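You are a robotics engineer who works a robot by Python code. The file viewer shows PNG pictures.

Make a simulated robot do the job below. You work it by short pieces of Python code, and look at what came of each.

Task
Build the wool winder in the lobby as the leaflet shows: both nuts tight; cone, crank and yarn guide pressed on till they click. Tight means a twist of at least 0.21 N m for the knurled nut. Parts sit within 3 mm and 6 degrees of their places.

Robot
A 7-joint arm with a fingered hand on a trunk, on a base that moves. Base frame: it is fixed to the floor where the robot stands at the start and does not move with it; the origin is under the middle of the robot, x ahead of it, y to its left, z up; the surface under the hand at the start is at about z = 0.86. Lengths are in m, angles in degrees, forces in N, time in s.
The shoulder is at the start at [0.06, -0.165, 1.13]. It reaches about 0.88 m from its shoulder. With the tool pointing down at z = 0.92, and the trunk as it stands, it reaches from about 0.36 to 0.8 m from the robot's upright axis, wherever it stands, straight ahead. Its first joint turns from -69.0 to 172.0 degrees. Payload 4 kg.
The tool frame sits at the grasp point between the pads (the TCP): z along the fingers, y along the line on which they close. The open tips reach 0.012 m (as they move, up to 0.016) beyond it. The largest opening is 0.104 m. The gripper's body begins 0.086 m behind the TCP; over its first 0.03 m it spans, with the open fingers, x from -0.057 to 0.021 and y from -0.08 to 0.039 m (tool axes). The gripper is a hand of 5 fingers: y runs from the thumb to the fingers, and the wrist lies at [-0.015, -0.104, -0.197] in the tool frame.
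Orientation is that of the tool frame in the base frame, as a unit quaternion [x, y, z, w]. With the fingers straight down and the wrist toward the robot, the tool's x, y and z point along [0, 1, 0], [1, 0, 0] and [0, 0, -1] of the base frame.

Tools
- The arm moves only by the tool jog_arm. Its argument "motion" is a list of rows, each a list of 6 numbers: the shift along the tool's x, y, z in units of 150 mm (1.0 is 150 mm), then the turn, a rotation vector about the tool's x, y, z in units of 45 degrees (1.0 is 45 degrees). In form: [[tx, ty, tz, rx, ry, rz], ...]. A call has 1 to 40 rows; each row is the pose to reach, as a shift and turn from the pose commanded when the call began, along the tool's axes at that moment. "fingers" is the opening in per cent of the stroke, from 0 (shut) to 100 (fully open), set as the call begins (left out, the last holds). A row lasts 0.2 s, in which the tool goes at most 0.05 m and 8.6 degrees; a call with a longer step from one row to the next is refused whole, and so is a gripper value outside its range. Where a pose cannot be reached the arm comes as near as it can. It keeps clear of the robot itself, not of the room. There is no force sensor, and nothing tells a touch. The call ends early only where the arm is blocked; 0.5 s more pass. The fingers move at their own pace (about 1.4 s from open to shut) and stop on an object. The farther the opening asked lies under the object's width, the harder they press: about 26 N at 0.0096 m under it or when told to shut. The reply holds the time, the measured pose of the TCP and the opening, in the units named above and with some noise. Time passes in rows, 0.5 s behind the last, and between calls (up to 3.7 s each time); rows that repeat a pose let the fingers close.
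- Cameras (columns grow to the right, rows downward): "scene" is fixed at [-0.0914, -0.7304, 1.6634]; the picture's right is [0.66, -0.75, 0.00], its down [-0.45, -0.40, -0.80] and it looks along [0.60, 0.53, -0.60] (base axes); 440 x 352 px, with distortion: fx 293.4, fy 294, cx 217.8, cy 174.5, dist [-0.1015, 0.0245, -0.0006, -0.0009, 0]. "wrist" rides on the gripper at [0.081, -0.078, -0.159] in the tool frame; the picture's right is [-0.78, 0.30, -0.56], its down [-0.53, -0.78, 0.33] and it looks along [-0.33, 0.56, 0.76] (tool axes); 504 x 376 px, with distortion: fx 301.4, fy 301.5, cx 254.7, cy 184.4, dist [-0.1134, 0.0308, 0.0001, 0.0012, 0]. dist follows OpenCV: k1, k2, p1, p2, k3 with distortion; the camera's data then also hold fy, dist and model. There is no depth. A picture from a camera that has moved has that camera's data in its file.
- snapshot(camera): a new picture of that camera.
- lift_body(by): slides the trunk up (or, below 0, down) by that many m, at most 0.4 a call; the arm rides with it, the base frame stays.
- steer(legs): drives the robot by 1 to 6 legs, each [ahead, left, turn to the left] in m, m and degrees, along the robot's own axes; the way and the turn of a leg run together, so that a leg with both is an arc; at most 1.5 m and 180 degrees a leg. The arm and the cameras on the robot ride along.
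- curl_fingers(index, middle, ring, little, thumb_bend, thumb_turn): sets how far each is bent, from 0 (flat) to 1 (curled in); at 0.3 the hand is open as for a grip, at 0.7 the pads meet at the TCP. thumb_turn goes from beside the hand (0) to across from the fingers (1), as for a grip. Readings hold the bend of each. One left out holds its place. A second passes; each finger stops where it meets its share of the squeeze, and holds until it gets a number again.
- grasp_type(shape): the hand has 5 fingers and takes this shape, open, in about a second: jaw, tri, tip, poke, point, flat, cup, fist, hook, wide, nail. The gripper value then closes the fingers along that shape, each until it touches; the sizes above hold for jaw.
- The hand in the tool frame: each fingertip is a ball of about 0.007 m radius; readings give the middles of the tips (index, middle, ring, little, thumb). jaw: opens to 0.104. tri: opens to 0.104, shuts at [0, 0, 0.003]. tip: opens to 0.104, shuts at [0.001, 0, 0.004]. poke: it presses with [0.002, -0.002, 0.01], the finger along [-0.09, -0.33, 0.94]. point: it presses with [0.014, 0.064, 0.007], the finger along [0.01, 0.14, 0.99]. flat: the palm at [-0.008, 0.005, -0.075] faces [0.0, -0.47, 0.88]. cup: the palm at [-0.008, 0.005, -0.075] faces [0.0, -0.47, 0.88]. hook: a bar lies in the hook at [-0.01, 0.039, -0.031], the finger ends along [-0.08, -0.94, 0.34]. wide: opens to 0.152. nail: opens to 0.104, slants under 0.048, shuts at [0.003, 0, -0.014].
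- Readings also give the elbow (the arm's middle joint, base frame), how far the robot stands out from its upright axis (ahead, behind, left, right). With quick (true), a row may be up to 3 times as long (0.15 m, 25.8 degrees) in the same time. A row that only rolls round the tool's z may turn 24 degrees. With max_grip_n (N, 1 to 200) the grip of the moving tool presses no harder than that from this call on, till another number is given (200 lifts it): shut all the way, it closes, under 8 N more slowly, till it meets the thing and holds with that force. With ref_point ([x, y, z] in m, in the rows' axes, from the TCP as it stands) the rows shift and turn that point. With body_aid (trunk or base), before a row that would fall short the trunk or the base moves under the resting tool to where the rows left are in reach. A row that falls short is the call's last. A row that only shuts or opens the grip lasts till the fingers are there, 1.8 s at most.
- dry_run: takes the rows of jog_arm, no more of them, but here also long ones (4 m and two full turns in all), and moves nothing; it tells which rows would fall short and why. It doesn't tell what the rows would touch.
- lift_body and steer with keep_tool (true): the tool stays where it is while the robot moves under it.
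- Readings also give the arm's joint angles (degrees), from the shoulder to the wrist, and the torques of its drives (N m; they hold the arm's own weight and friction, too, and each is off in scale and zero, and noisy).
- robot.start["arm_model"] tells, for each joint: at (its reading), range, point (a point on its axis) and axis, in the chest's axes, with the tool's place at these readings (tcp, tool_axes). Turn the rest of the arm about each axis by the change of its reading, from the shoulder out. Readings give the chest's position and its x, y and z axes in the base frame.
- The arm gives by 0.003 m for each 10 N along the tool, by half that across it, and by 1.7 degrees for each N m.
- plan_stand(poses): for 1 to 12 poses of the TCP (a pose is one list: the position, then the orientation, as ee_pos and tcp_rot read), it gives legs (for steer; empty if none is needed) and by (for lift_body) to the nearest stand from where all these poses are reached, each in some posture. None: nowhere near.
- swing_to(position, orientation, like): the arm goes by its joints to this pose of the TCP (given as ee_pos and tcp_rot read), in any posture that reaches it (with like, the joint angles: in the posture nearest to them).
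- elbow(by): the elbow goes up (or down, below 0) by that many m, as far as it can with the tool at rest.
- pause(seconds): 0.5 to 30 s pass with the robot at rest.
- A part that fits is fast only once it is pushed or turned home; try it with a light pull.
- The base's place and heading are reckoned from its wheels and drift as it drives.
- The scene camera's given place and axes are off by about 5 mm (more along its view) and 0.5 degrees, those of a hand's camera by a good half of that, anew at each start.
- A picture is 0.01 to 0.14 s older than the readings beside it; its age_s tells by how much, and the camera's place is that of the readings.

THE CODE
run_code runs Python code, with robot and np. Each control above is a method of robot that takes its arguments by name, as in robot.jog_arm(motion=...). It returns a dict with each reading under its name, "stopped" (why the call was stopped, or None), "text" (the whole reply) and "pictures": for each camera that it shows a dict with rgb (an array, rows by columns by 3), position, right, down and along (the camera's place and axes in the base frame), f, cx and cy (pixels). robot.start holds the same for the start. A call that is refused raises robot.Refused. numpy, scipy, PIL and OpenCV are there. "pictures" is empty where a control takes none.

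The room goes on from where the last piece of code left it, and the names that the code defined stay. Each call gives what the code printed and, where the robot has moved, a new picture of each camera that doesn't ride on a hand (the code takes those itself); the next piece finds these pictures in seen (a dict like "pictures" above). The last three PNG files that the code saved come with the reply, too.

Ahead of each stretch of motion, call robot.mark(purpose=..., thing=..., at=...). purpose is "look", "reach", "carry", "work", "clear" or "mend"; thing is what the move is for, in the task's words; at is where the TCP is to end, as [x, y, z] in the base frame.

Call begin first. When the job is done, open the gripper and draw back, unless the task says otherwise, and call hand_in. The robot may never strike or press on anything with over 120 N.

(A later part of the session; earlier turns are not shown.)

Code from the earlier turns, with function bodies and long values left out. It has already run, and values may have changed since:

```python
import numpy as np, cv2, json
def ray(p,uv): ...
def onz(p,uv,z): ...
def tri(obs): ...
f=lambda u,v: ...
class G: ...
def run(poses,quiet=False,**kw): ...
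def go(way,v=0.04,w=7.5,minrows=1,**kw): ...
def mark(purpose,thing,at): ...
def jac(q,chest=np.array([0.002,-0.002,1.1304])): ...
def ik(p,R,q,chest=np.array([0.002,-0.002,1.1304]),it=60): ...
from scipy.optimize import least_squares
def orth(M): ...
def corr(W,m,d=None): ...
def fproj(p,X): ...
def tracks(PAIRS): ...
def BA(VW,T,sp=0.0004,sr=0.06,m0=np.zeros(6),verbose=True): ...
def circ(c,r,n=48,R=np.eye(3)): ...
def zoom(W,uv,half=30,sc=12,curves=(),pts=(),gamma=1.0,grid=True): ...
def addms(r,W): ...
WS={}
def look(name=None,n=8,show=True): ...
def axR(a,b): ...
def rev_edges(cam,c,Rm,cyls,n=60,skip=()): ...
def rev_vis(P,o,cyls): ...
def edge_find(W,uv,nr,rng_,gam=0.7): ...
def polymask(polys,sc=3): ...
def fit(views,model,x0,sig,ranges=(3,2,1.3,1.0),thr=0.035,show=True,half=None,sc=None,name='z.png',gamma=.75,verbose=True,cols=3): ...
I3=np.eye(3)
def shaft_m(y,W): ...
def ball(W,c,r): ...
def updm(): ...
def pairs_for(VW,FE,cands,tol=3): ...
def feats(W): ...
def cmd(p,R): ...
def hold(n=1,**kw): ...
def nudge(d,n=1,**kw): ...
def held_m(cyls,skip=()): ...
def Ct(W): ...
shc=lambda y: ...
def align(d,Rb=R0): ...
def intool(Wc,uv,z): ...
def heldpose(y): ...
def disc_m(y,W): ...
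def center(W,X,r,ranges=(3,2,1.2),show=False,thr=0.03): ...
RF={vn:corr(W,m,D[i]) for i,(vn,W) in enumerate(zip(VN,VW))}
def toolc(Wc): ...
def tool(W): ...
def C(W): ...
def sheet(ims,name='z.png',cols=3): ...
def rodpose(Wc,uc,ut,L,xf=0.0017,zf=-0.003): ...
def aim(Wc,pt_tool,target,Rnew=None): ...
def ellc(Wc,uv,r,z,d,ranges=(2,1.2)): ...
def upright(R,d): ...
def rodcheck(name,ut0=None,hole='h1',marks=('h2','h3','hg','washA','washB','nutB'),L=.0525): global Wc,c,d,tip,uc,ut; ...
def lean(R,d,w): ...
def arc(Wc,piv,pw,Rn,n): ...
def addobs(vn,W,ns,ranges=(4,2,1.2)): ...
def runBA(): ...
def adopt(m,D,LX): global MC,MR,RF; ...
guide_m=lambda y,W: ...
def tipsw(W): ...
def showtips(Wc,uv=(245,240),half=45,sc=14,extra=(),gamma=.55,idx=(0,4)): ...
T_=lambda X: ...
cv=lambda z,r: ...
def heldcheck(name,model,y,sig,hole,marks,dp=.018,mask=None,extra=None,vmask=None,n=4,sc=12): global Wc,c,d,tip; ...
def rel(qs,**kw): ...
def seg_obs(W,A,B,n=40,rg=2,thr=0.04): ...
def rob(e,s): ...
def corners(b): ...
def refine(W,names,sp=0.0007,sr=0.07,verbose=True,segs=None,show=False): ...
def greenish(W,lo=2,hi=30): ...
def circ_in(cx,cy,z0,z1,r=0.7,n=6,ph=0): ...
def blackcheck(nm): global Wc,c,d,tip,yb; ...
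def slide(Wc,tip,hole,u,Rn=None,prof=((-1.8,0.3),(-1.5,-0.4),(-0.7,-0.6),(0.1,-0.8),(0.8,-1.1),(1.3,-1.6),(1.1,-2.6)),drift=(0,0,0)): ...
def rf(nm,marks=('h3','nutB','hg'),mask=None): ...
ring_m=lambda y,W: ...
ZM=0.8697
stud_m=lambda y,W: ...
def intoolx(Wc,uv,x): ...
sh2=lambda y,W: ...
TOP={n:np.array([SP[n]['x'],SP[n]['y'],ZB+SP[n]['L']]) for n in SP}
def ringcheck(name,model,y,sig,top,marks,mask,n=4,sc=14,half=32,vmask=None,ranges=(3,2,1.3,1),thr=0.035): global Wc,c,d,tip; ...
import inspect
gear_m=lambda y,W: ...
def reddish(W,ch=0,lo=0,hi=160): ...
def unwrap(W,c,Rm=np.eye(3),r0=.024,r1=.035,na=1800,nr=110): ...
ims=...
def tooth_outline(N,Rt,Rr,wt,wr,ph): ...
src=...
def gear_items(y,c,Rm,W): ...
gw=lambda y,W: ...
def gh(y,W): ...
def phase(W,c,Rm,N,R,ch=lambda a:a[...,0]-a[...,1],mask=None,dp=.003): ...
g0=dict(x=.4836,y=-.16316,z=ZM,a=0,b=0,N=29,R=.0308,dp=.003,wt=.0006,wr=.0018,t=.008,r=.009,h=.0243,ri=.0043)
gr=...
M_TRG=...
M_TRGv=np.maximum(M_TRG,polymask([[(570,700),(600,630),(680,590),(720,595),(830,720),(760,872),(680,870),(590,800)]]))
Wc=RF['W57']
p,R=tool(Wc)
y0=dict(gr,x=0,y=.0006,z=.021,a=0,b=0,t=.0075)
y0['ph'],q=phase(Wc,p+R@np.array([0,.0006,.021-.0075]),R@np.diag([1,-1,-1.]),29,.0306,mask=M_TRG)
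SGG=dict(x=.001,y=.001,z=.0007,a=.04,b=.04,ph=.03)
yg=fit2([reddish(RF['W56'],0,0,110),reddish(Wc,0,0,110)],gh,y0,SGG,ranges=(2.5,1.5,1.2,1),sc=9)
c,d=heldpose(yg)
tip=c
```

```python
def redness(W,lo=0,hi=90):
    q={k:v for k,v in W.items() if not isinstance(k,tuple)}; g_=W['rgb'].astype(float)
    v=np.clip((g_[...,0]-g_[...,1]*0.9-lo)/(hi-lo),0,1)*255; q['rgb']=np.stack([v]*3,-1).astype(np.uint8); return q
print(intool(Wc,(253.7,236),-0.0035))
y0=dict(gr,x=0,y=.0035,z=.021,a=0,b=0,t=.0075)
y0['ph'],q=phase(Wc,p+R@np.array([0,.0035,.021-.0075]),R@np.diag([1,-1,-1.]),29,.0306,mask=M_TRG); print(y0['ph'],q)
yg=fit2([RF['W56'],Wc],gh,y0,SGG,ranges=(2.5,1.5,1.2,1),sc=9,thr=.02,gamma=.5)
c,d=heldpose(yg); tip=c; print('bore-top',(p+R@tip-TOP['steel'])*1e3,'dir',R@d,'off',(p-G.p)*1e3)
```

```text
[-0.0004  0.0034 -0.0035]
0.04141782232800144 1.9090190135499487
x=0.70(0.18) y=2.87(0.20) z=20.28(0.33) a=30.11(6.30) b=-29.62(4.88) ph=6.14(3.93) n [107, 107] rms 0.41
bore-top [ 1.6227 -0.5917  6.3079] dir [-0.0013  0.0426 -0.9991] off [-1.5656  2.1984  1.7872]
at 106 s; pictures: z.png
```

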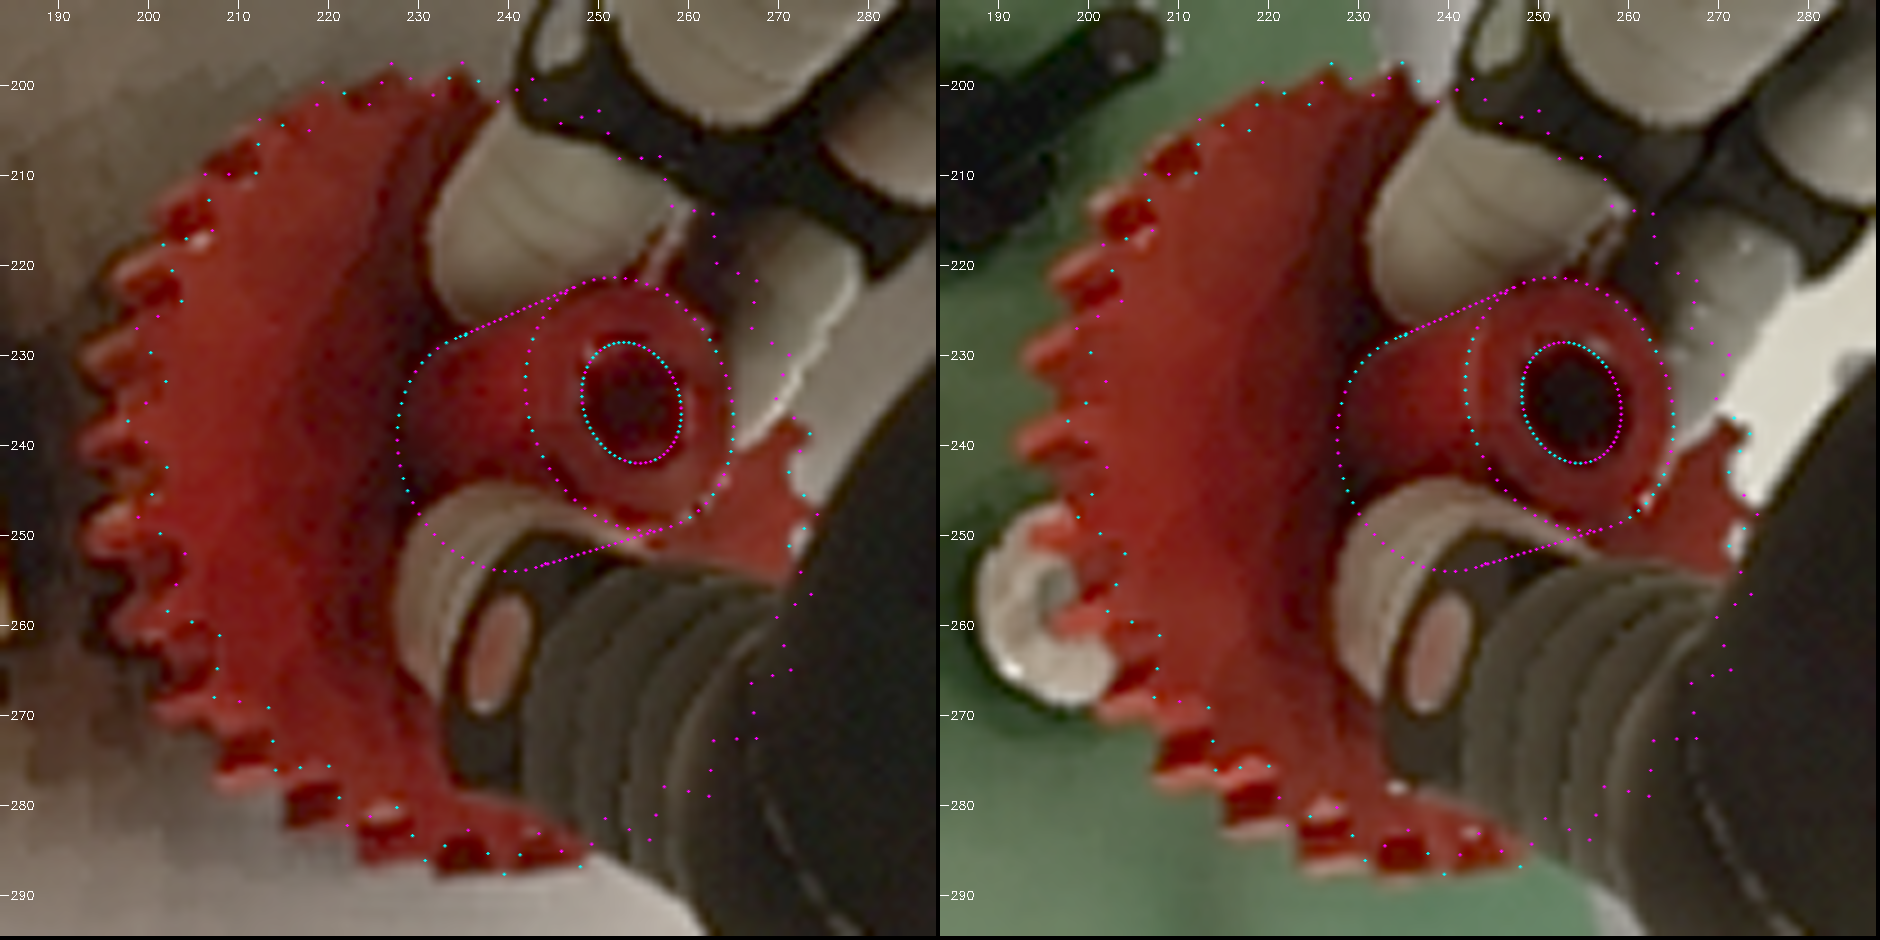

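```python
def tooth_poly(N,Rt,Rr,wt,wr,ph):
    P=[]
    for k in range(N):
        a=ph+2*np.pi*k/N; er=np.array([np.cos(a),np.sin(a)]); et=np.array([-np.sin(a),np.cos(a)])
        P+=[er*Rr-et*wr,er*Rt-et*wt,er*Rt+et*wt,er*Rr+et*wr]
    return np.array(P)
def cpoly(r,n=40): a=np.linspace(0,2*np.pi,n,endpoint=False); return np.c_[np.cos(a),np.sin(a)]*r
def render(W,prisms,roi,ss=8,blur=.8):
    x0,y0,x1,y1=roi; im=np.zeros(((y1-y0)*ss,(x1-x0)*ss),np.uint8)
    for pr in prisms:
        c,Rm,poly,z0,z1=pr[:5]; poly1=pr[5] if len(pr)>5 else poly
        A=fproj(W,c+np.c_[poly,np.full(len(poly),z0)]@Rm.T); B=fproj(W,c+np.c_[poly1,np.full(len(poly),z1)]@Rm.T)
        A=np.round(((A-[x0,y0]+.5)*ss-.5)*16).astype(np.int32); B=np.round(((B-[x0,y0]+.5)*ss-.5)*16).astype(np.int32)
        cv2.fillPoly(im,[A],255,cv2.LINE_8,4); cv2.fillPoly(im,[B],255,cv2.LINE_8,4)
        Q=np.stack([A,np.roll(A,-1,0),np.roll(B,-1,0),B],1)
        for q in Q: cv2.fillConvexPoly(im,q,255,cv2.LINE_8,4)
    im=cv2.resize(im.astype(np.float32)/255,(x1-x0,y1-y0),interpolation=cv2.INTER_AREA)
    return cv2.GaussianBlur(im,(0,0),blur)
def seg_col(W,kind):
    g=W['rgb'].astype(float)+3; r_,g_,b_=g[...,0],g[...,1],g[...,2]; s=g.sum(2)
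    if kind=='red': v=((r_-g_)/s-0.10)/0.35
    if kind=='blue': v=((b_-r_)/s-0.0)/0.35
    if kind=='yellow': v=((r_-b_)/s-0.18)/0.25
    return np.clip(v,0,1)
def silfit(W,obs,prism_fn,y0,sig,mask,extra=None,wpx=0.35,name='z.png',sc=9,starts=None,gamma=.55,it=25):
    keys=list(sig); sg=np.array([sig[k] for k in keys]); b0=np.array([y0[k] for k in keys],float)
    def mk(z): y=dict(y0); y.update(zip(keys,b0+z*sg)); return y
    al=np.vstack([fproj(W,pr[0]+np.c_[pr[2],np.full(len(pr[2]),z)]@pr[1].T) for pr in prism_fn(y0,W) for z in pr[3:5]])
    roi=[int(max(0,al[:,0].min()-7)),int(max(0,al[:,1].min()-7)),int(min(504,al[:,0].max()+8)),int(min(376,al[:,1].max()+8))]
    ob=obs[roi[1]:roi[3],roi[0]:roi[2]]; ok=mask[roi[1]:roi[3],roi[0]:roi[2]]==0
    def res(z):
        y=mk(z); e=(render(W,prism_fn(y,W),roi)-ob)[ok]/wpx*.7
        return np.r_[z,e,extra(y,W) if extra else []]
    def jac(z):
        J=[]
        for i in range(len(z)):
            h=np.zeros(len(z)); h[i]=.12; J.append((res(z+h)-res(z-h))/.24)
        return np.array(J).T
    best=None
    for z0 in (starts or [{}]):
        z=np.array([z0.get(k,0)/sig[k] for k in keys],float)
        so=least_squares(res,z,jac=jac,max_nfev=it)
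        if best is None or so.cost<best.cost: best=so
    y=mk(best.x); sd=np.sqrt(np.diag(np.linalg.inv(best.jac.T@best.jac)))*sg
    print(' '.join(f'{k}={y[k]*1e3:.2f}({s*1e3:.2f})' for k,s in zip(keys,sd)),'cost',round(best.cost,1))
    rn=render(W,prism_fn(y,W),roi); big=cv2.resize(rn,None,fx=sc,fy=sc,interpolation=cv2.INTER_CUBIC)
    im=cv2.resize((255*(W['rgb'][roi[1]:roi[3],roi[0]:roi[2]]/255.)**gamma).astype(np.uint8),None,fx=sc,fy=sc,interpolation=cv2.INTER_CUBIC)
    cs,_=cv2.findContours((big>.5).astype(np.uint8),cv2.RETR_LIST,cv2.CHAIN_APPROX_NONE); cv2.drawContours(im,cs,-1,(0,255,255),1)
    df=np.clip(128+127*(rn-ob)*ok,0,255).astype(np.uint8); df=cv2.resize(np.stack([df]*3,-1),None,fx=sc,fy=sc,interpolation=cv2.INTER_NEAREST)
    G.ims=[im,df]
    if name: sheet(G.ims,name)
    return y
def gear_pose(y,W):
    if y.get('held'):
        p,R=tool(W); return p+R@np.array([y['x'],y['y'],y['z']]),R@np.diag([1,-1,-1.])@axR(y['a'],y['b'])
    return np.array([y['x'],y['y'],y['z']]),axR(y['a'],y['b'])
def gear_pr(y,W):
    c,Rm=gear_pose(y,W); z0=y.get('t0',0)
    return [(c,Rm,tooth_poly(y['N'],y['R'],y['R']-y['dp'],y['wt'],y['wr'],y['ph']),z0,y['t']),(c,Rm,cpoly(y['r']),0,y['h'])]
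def hubx(uv,s=.25):
    def ex(y,W):
        c,Rm=gear_pose(y,W); return (fproj(W,c+Rm[:,2]*y['h'])[0]-uv)/s
    return ex
# calibrate the sizes on the lying gear
def hubtop(W,y,thr=.02,gamma=.5):
    c,Rm=gear_pose(y,W); top=c+Rm[:,2]*y['h']
    m=lambda q,W:[(top+Rm@np.array([q['x'],q['y'],0]),Rm,[(y['r'],-.002,y['r'],0,q['ri'])],('0b','0s'))]
    q=fit([W],m,dict(x=0,y=0,ri=.0046),dict(x=.002,y=.002,ri=.0003),ranges=(2.5,1.5,1),thr=thr,name=None,sc=14,gamma=gamma)
    return fproj(W,top+Rm@np.array([q['x'],q['y'],0]))[0]
Wq=RF['W54']; gl=dict(gr,t=.008); u=hubtop(Wq,gl)
gl=silfit(Wq,seg_col(Wq,'red'),gear_pr,gl,dict(x=.001,y=.001,z=.001,ph=.03,R=.001,dp=.001,wt=.0005,wr=.0005,t=.001,a=.03,b=.03),polymask([[(465,580),(510,580),(550,800),(505,810)]]),hubx(u),name=None); ims=G.ims
y0=dict(gl,held=True,x=0.0003,y=.0032,z=.0207,a=0,b=0,ph=0.0); u=hubtop(Wc,y0); ims+=G.ims
yg=silfit(Wc,seg_col(Wc,'red'),gear_pr,y0,dict(x=.001,y=.001,z=.001,a=.04,b=.04,ph=.1),M_TRG,hubx(u),starts=[{'ph':v} for v in (-.07,0,.07)],name=None); ims+=G.ims; sheet(ims)
c,d=heldpose(yg); tip=c; print('bore-top',(p+R@tip-TOP['steel'])*1e3,'dir',R@d,'off',(p-G.p)*1e3)
```

```text
x=-0.11(0.08) y=-0.41(0.07) ri=4.89(0.07) n [98] rms 0.44
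x=484.12(0.06) y=-163.05(0.29) z=870.05(0.60) ph=1.12(3.75) R=30.73(0.13) dp=2.14(0.26) wt=0.92(0.19) wr=2.33(0.31) t=6.97(0.49) a=25.15(8.91) b=-19.88(5.58) cost 54.9
x=-1.05(0.09) y=-0.48(0.10) ri=4.52(0.07) n [57] rms 0.37
x=-0.34(0.14) y=3.95(0.14) z=23.15(0.31) a=41.87(6.78) b=-44.13(6.11) ph=9.12(4.07) cost 158.2
bore-top [ 1.733  -2.0857  3.4387] dir [-0.0003  0.0612 -0.9981] off [-1.5656  2.1984  1.7872]
at 106 s; pictures: z.png
```

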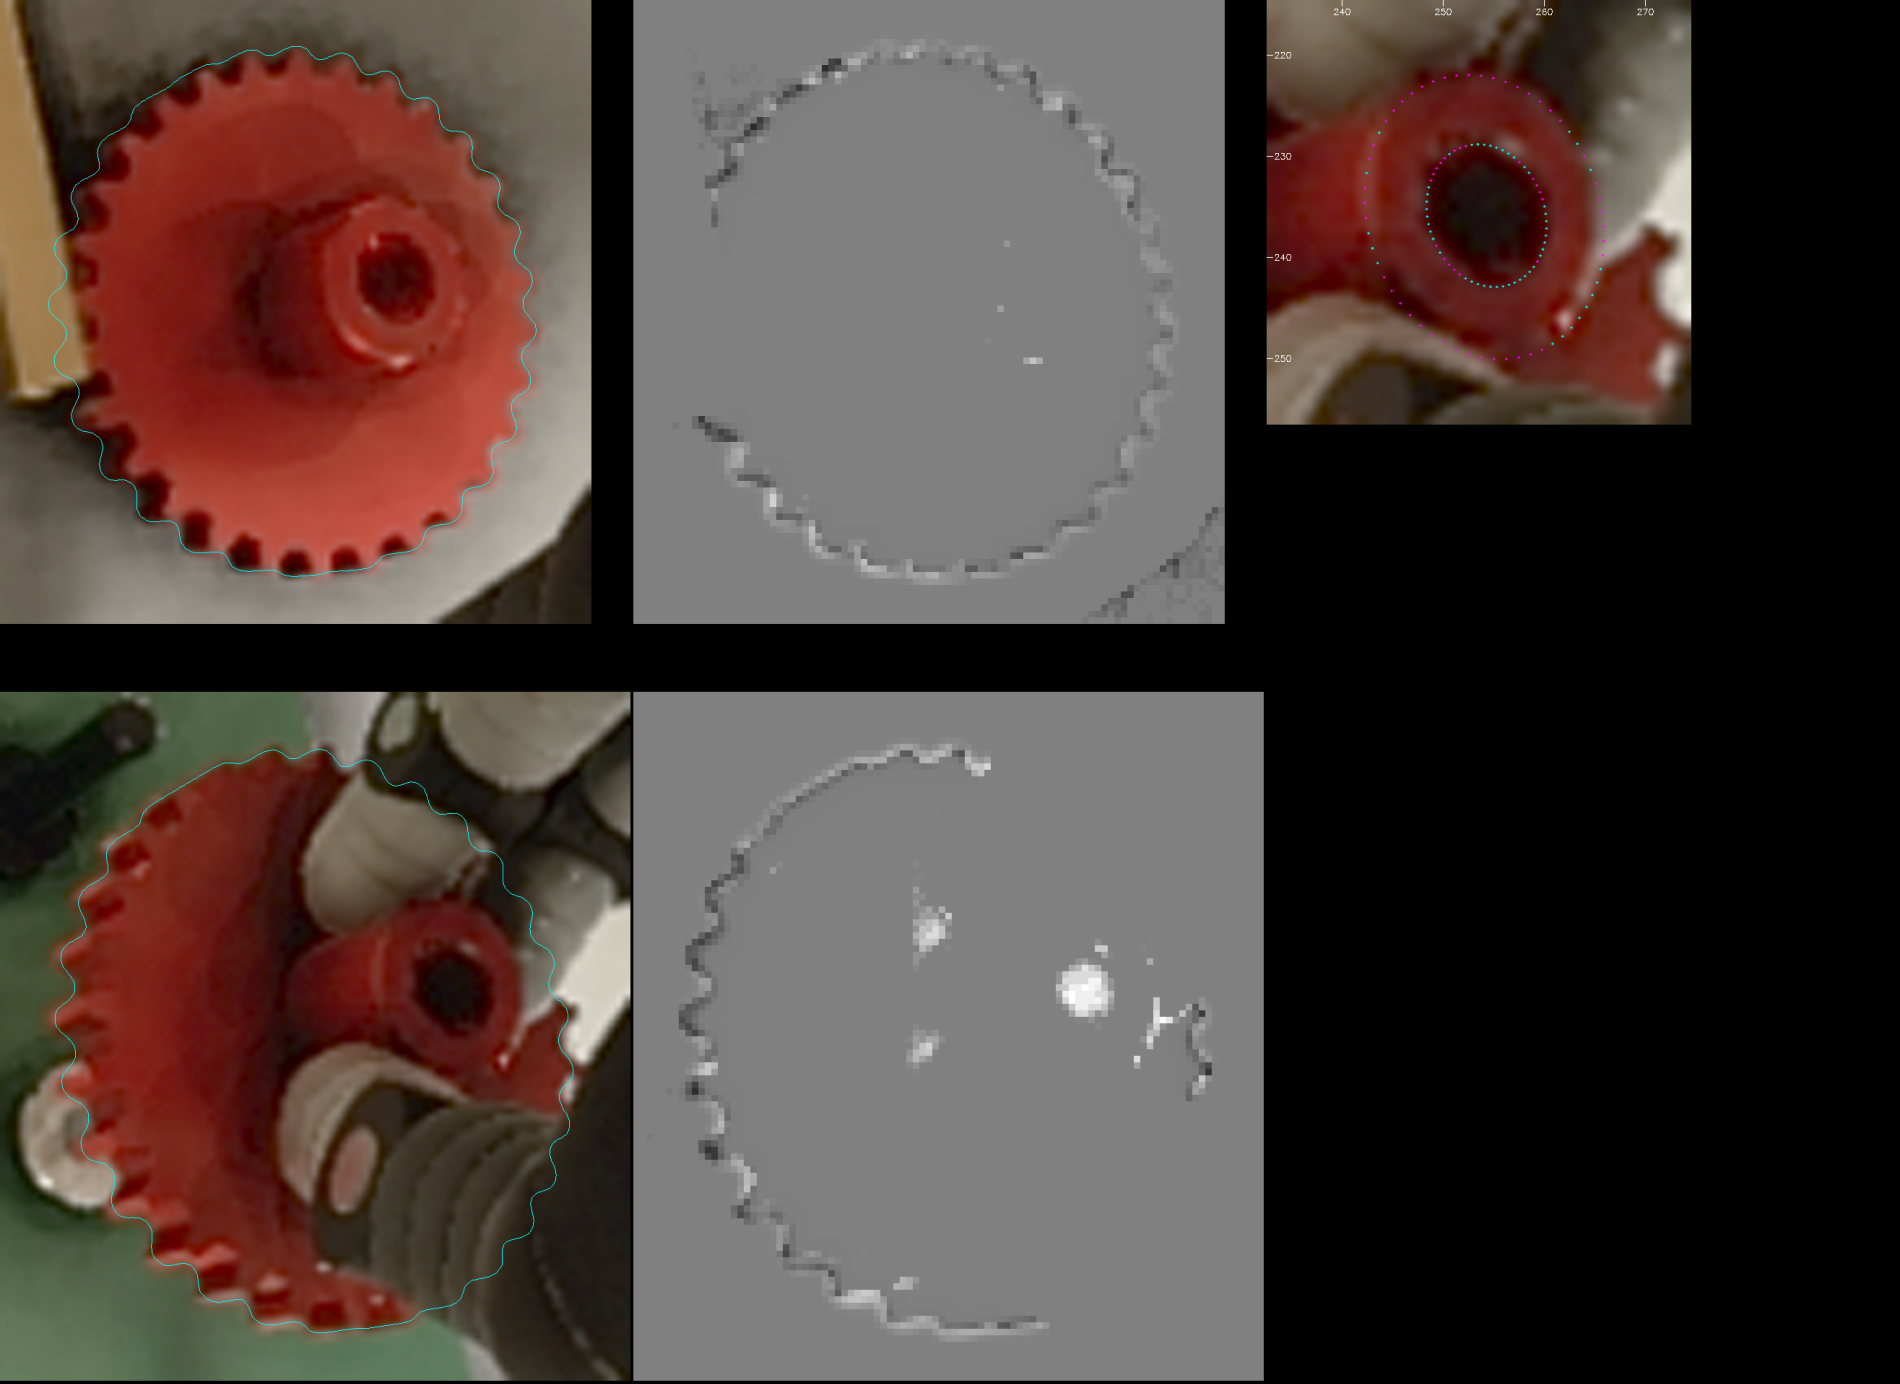

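```python
Wq=RF['W54']; gl=dict(gr,t=.0075,h=.0243,x=.4836,y=-.1632); u=hubtop(Wq,gl)
gl=silfit(Wq,seg_col(Wq,'red'),gear_pr,gl,dict(x=.001,y=.001,ph=.03,R=.001,dp=.001,wt=.0005,wr=.0005,t=.001,h=.001),polymask([[(465,580),(510,580),(550,800),(505,810)]]),hubx(u),name=None)
y0=dict(gl,held=True,x=0.0003,y=.0032,z=.0204,a=0,b=0,ph=0.009); u=hubtop(Wc,y0)
for Wk in (RF['W56'],Wc):
    yg=silfit(Wk,seg_col(Wk,'red'),gear_pr,y0,dict(x=.001,y=.001,z=.0003,a=.04,b=.04,ph=.1,R=.0005,t=.0005),M_TRG,hubx(u))
    c,d=heldpose(yg); tip=c; print('bore-top',(p+R@tip-TOP['steel'])*1e3,'dir',R@d,'off',(p-G.p)*1e3)
```

```text
x=-0.16(0.08) y=-0.58(0.08) ri=4.90(0.07) n [97] rms 0.44
x=484.05(0.06) y=-163.33(0.15) ph=-2.90(3.32) R=30.77(0.12) dp=2.14(0.21) wt=0.93(0.18) wr=2.16(0.27) t=6.69(0.36) h=24.96(0.40) cost 62.9
x=-0.53(0.08) y=0.05(0.11) ri=4.50(0.07) n [59] rms 0.41
x=1.38(0.15) y=2.53(0.15) z=19.93(0.18) a=-6.42(8.16) b=-7.40(7.18) ph=13.74(4.00) R=30.57(0.09) t=6.37(0.34) cost 336.7
bore-top [1.8239 0.1425 6.6628] dir [ 0.011   0.0016 -0.9999] off [-1.5656  2.1984  1.7872]
x=0.79(0.17) y=2.91(0.16) z=20.59(0.16) a=21.20(8.16) b=-31.36(8.14) ph=10.37(4.06) R=30.16(0.09) t=6.62(0.37) cost 146.3
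bore-top [ 1.7086 -0.5459  6.0049] dir [ 0.0065  0.0379 -0.9993] off [-1.5656  2.1984  1.7872]
at 106 s; pictures: z.png
```

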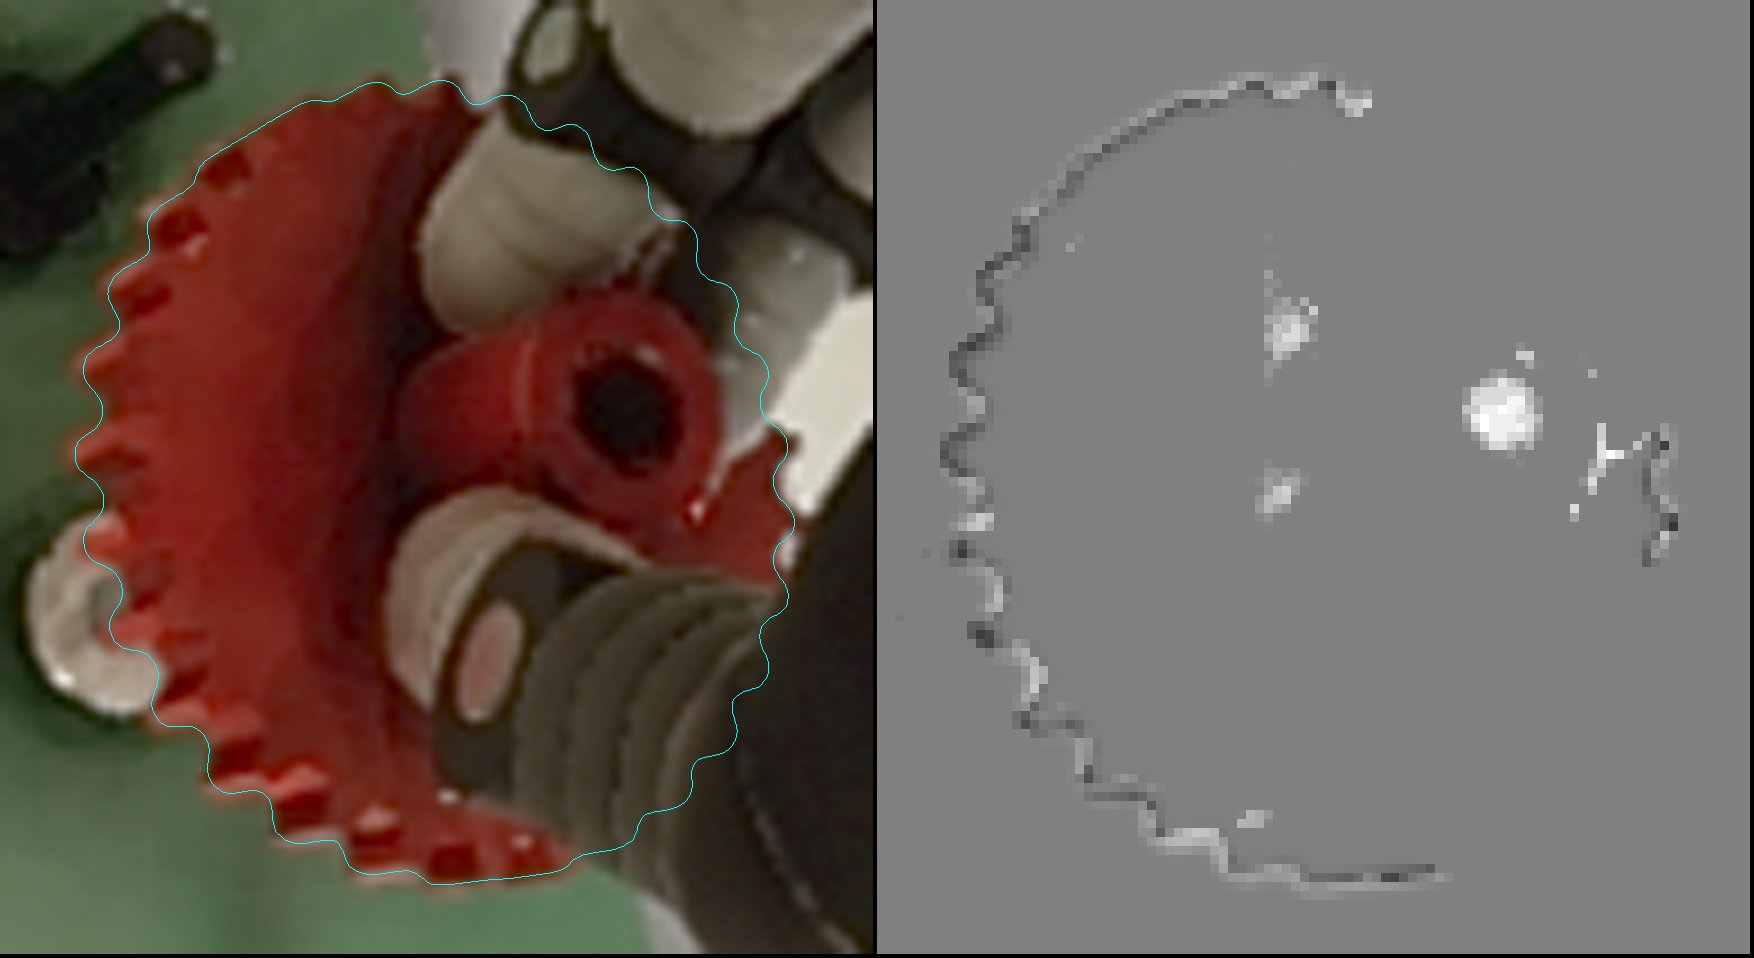

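```python
tip=np.array([0.0007,0.0029,0.0205]); 
Rn=lean(R,d,[0.003,0.012,-1]); T=TOP['steel']; dr=np.array([0.2,0,-0.5])*1e-3
ps=[aim(Wc,tip,T+np.array(q)*1e-3-dr,Rn) for q in [(0.2,0,3.5),(0,0,1.5),(0,0,0),(0,0,-1.5),(0,0,-3),(0,0,-4.5)]]
run(ps)
def poscheck(name,tip,T,marks,vmask,mask,n=4):
    global Wc
    W=look(name,n=n,show=False); W['mask']=vmask; Wc=refine(W,marks); Wc['mask']=mask; p,R=tool(Wc)
    print('p',(p*1e3).round(2),'off',((p-G.p)*1e3).round(2),'tip-T',((p+R@tip-T)*1e3).round(2)); return Wc
poscheck('W58',tip,T,['nutB','hg'],M_TRGv,M_TRG)
sheet([zoom(RF['W57'],(235,243),50,9,gamma=.55),zoom(Wc,(235,243),50,9,gamma=.55)])
```

```text
t 107.4 stop None pos [ 0.4621 -0.3723  0.962 ] err mm [0.3 1.1 1.6] rot [-0.1 -0.  -0.2] gap 0.0155 q [96.6, 81.6, -112.0, 123.0, 43.1, -77.0, 93.1]
tool [ 0.4604 -0.3724  0.9621] off mm [-1.44  1.02  1.62] rot [-0.06  0.03 -0.11]
refine d [0.22 1.   0.39 0.02 0.01 0.07] sd [0.29 0.25 0.18] {'nutB': [-0.1, 0.0], 'hg': [-0.0, -0.1]} [(34, 0.03), (31, 0.05), (19, -0.04), (40, 0.01)]
p [ 460.71 -371.32  962.41] off [-1.11  2.09  1.97] tip-T [ 0.19 -0.1  -3.83]
at 107 s; pictures: scene, z.png
```

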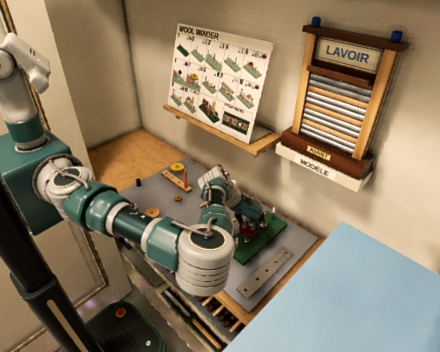

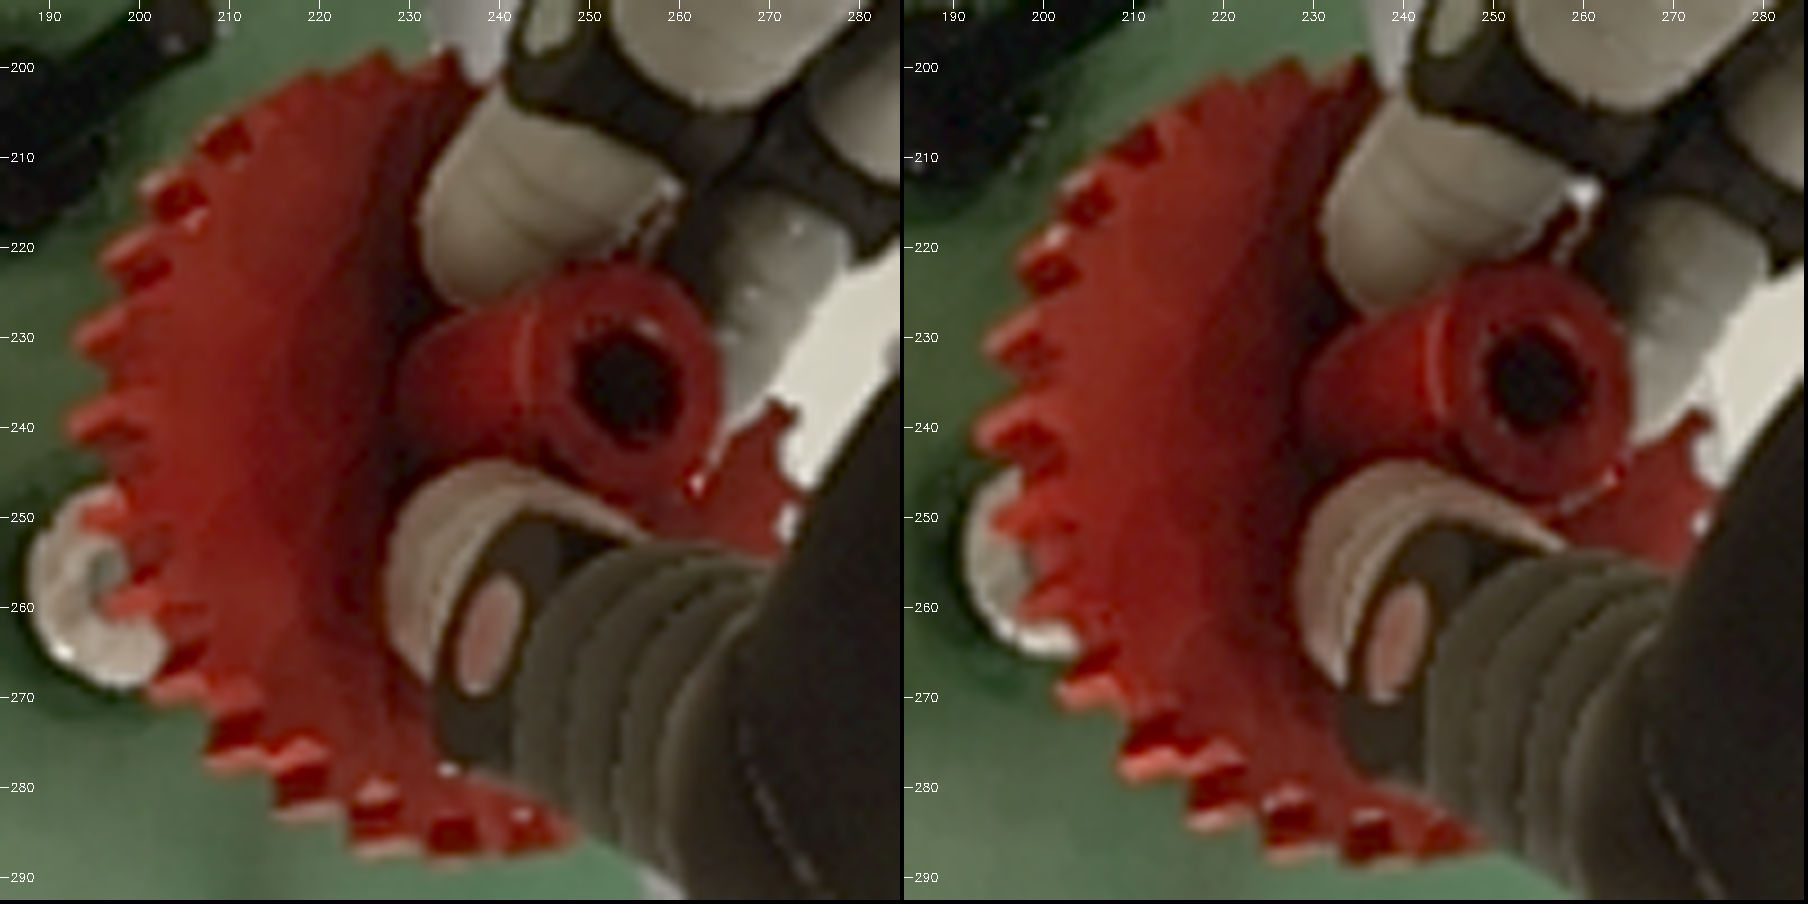

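```python
print(np.round(G.last['fingertips'],4))
rel([(0,0,-2.5),(0,0,-6),(0,0,-9)])
print(np.round(G.last['fingertips'],4))
poscheck('W59',tip,T,['nutB','hg'],M_TRGv,M_TRG)
sheet([zoom(RF['W57'],(235,243),50,9,gamma=.55),zoom(Wc,(235,243),50,9,gamma=.55)])
```

```text
[[ 0.0084  0.0118  0.0037]
 [-0.0087  0.012   0.0027]
 [-0.0251 -0.0044 -0.0643]
 [-0.0373 -0.0046 -0.0697]
 [ 0.0003 -0.0115  0.002 ]]
t 108.5 stop None pos [ 0.4605 -0.3727  0.954 ] err mm [-1.3  0.7  2.6] rot [-0.1 -0.  -0.2] gap 0.0151 q [95.4, 81.2, -112.5, 122.6, 42.0, -76.1, 94.2]
[[ 0.0084  0.0118  0.0037]
 [-0.0099  0.0116  0.0029]
 [-0.0251 -0.0044 -0.0643]
 [-0.0373 -0.0046 -0.0697]
 [ 0.0003 -0.0115  0.002 ]]
tool [ 0.4608 -0.3707  0.9534] off mm [-0.98  2.71  1.96] rot [-0.03  0.14 -0.07]
refine d [-0.2  -0.38 -0.07 -0.02  0.02  0.02] sd [0.27 0.24 0.17] {'nutB': [-0.1, -0.0], 'hg': [0.1, 0.0]} [(37, 0.01), (33, 0.04), (17, 0.01), (38, 0.02)]
p [ 460.62 -371.13  953.37] off [-1.2   2.28  1.92] tip-T [  0.06   0.09 -12.88]
at 108 s; pictures: scene, z.png
```

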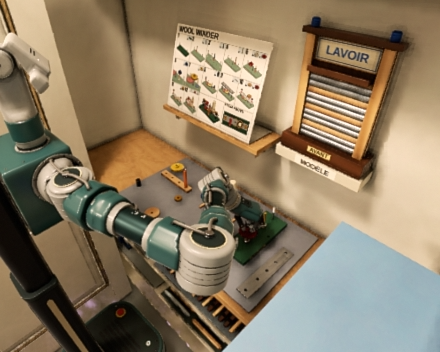

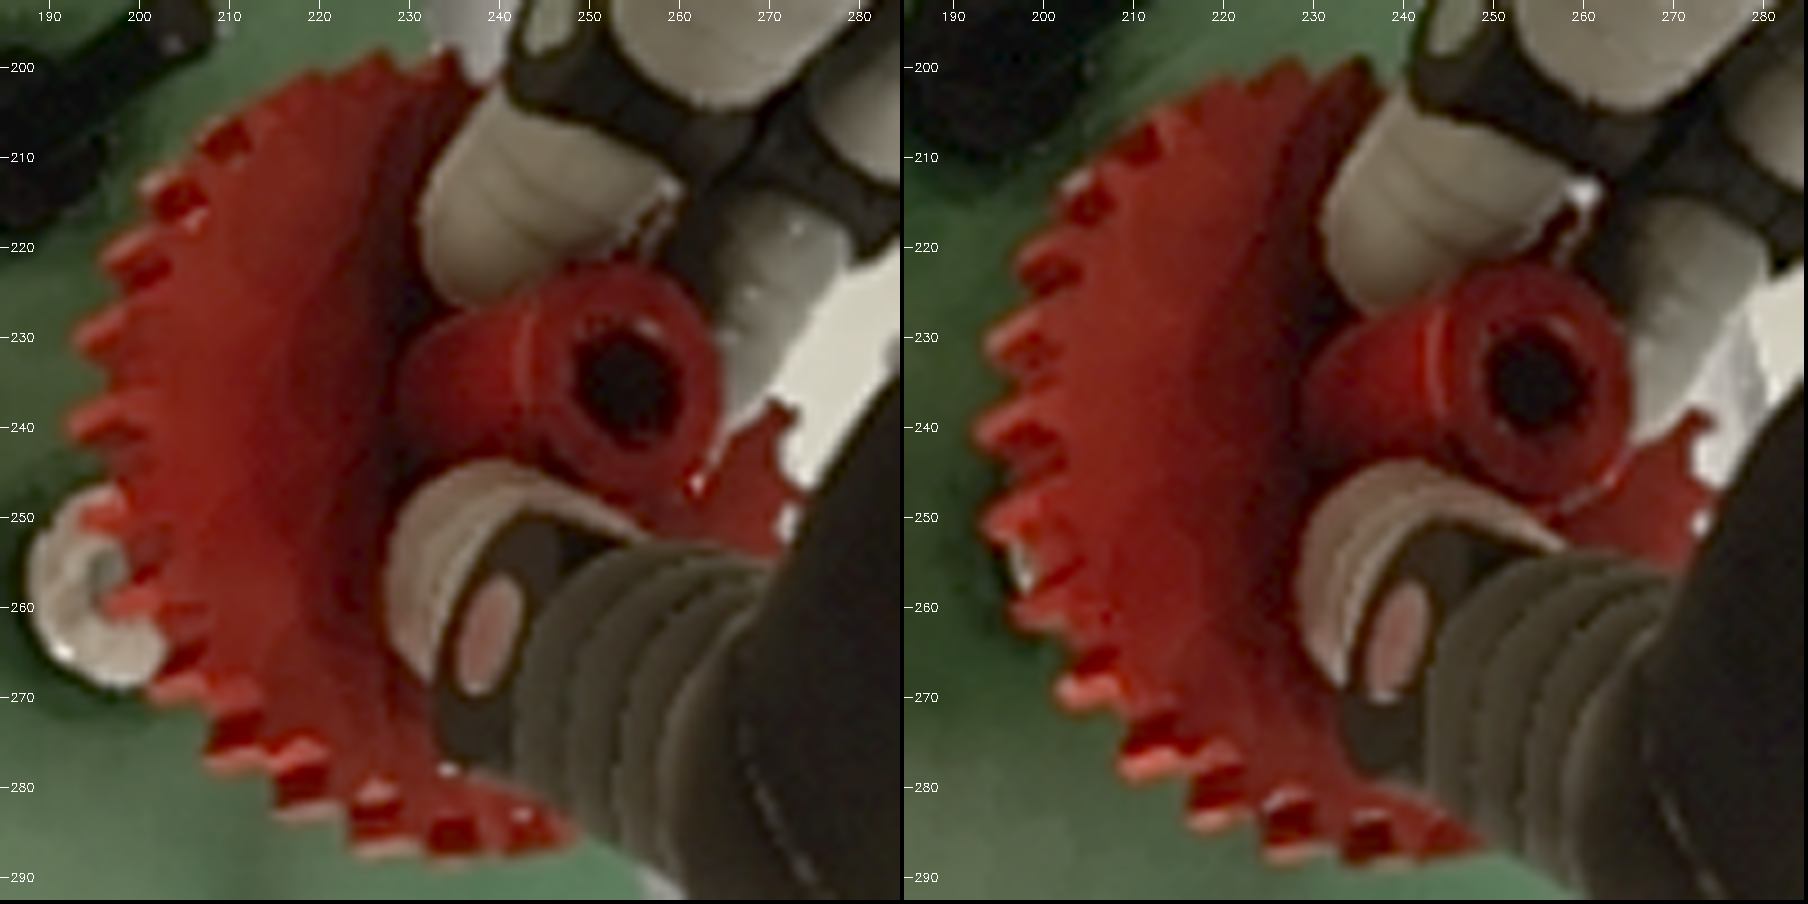

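```python
go([(G.p+[0.0002,0,-0.0405],G.R)],v=0.009)
mark('clear','red gear',[0.461,-0.371,0.96])
hold(1,fingers=28)
W=look('W60',n=4)
```

```text
t 110.0 stop None pos [ 0.4601 -0.374   0.913 ] err mm [-1.9 -0.6  2.1] rot [-0.1 -0.  -0.2] gap 0.0127 q [90.1, 79.1, -114.3, 120.1, 36.9, -72.0, 99.0]
t 111.5 stop None pos [ 0.4599 -0.3736  0.9128] err mm [-2.1 -0.2  1.9] rot [-0.1 -0.  -0.2] gap 0.0321 q [90.1, 79.1, -114.3, 120.1, 36.9, -72.0, 99.0]
tool [ 0.4607 -0.3715  0.9122] off mm [-1.34  1.86  1.25] rot [ 0.03  0.08 -0.04]
at 111 s; pictures: scene, w.png
```

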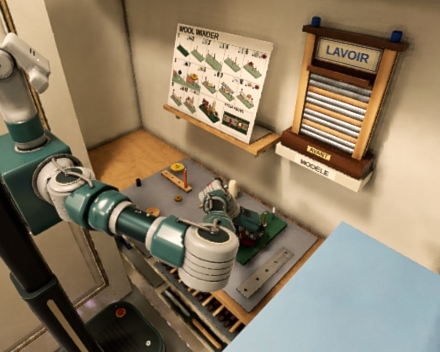

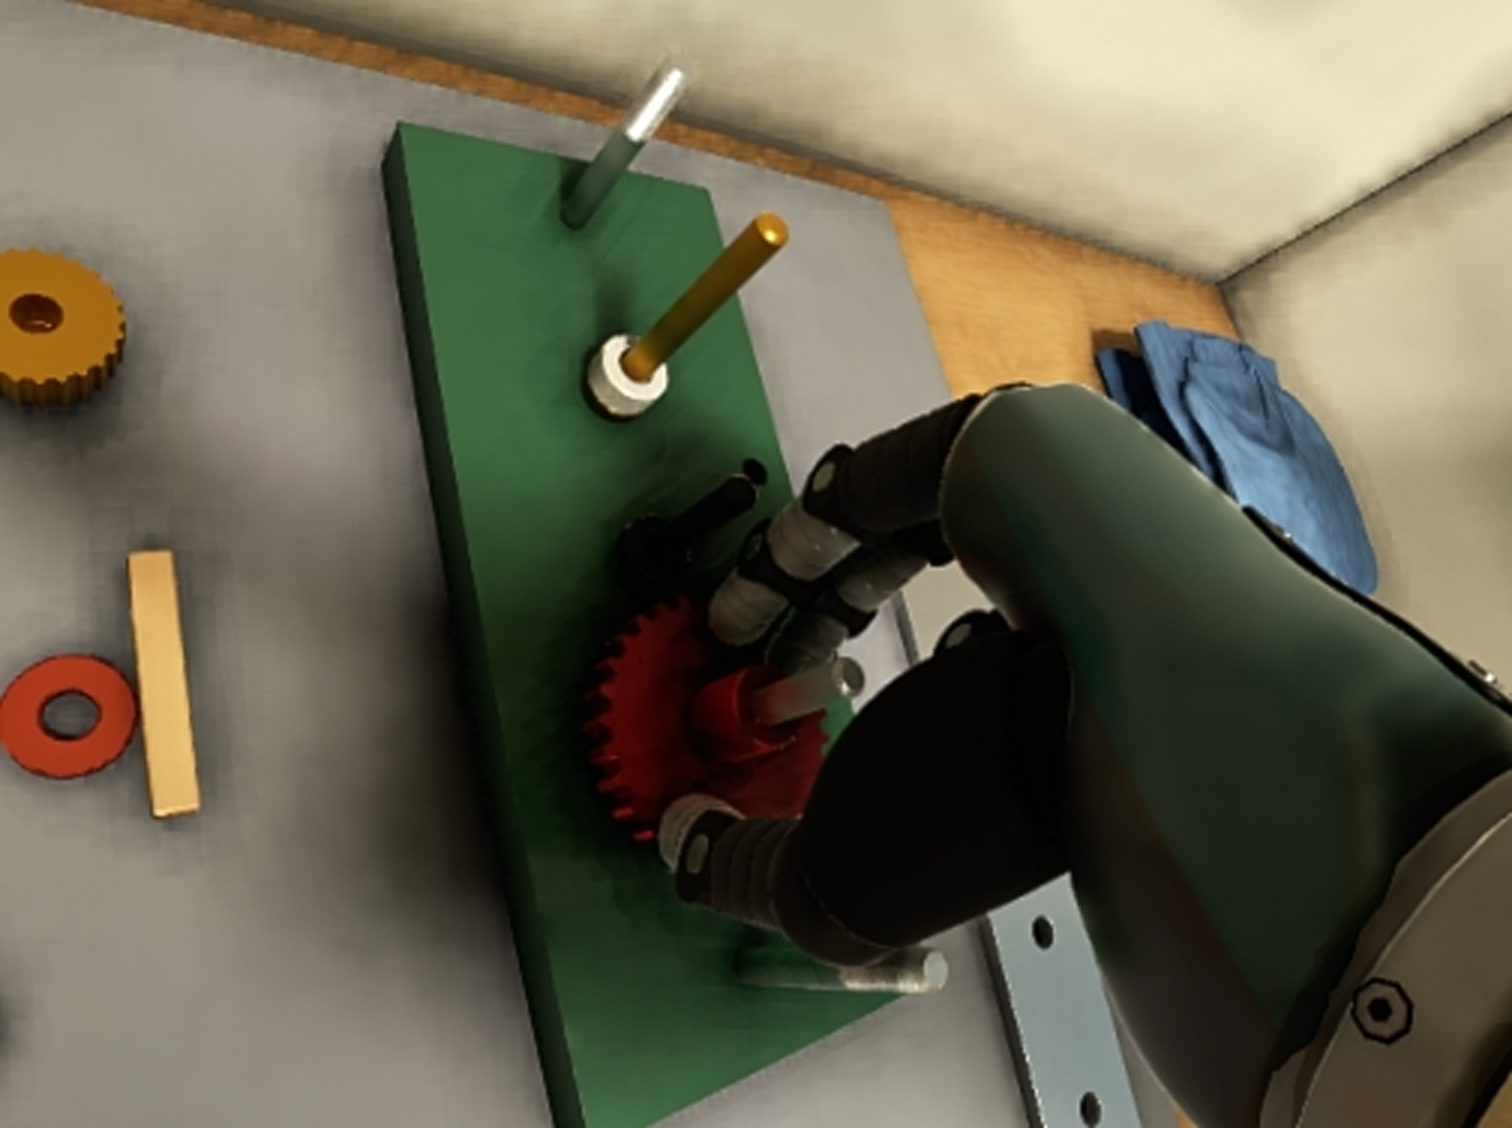

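```python
def inx(Wc,uv,x):
    p,R=tool(Wc); d=R.T@ray(Wc,uv); o=R.T@(Wc['position']-p); return o+d*(x-o[0])/d[0]
W60c=C(WS['W60'])
for nm,Wk,pts in [('closed',RF['W57'],[(740,585),(812,503),(718,790)]),('28%',W60c,[(752,548),(822,475),(697,855)]),('open',RF['W54'],[(790,478),(843,455),(660,962)])]:
    print(nm,[ (inx(Wk,f(*q),x)*1e3).round(1).tolist() for q,x in zip(pts,(.0165,.0175,.010))])
print('knob',tri([(RF['W54'],f(452,290)),(RF['W56'],f(464,250))]))
cone_m=lambda y,W:[((y['x'],y['y'],y['z']),axR(y.get('a',0),y.get('b',0)),[(y['r0'],0,y['r0'],y['h0']),(y['r0'],y['h0'],y['r1'],y['h'])],())]
print(onz(RF['W54'],f(730,140),.955), onz(RF['W54'],f(600,315),ZM), onz(RF['W54'],f(452,290),.921), onz(RF['W54'],f(237,390),ZM))
ims=[zoom(RF[k],fproj(RF[k],[.59,-.14,.89])[0],h,s,gamma=.7) for k,h,s in (('W3',60,7),('W4',60,7),('W0',60,7),('W54',105,4))]; sheet(ims,cols=2)
```

```text
closed [[16.5, 23.3, -8.0], [17.5, 35.0, -29.7], [10.0, -22.5, -17.8]]
28% [[16.5, 34.1, -6.7], [17.5, 42.8, -29.7], [10.0, -35.0, -18.5]]
open [[16.5, 52.2, -12.4], [17.5, 45.0, -35.7], [10.0, -53.6, -18.9]]
knob (array([ 0.586 , -0.1212,  0.9251]), [[0.1, 0.0], [-0.2, -0.0]])
[ 0.6109 -0.1831  0.955 ] [ 0.6166 -0.1914  0.8697] [ 0.5888 -0.1229  0.921 ] [ 0.5933 -0.086   0.8697]
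at 111 s; pictures: z.png
```

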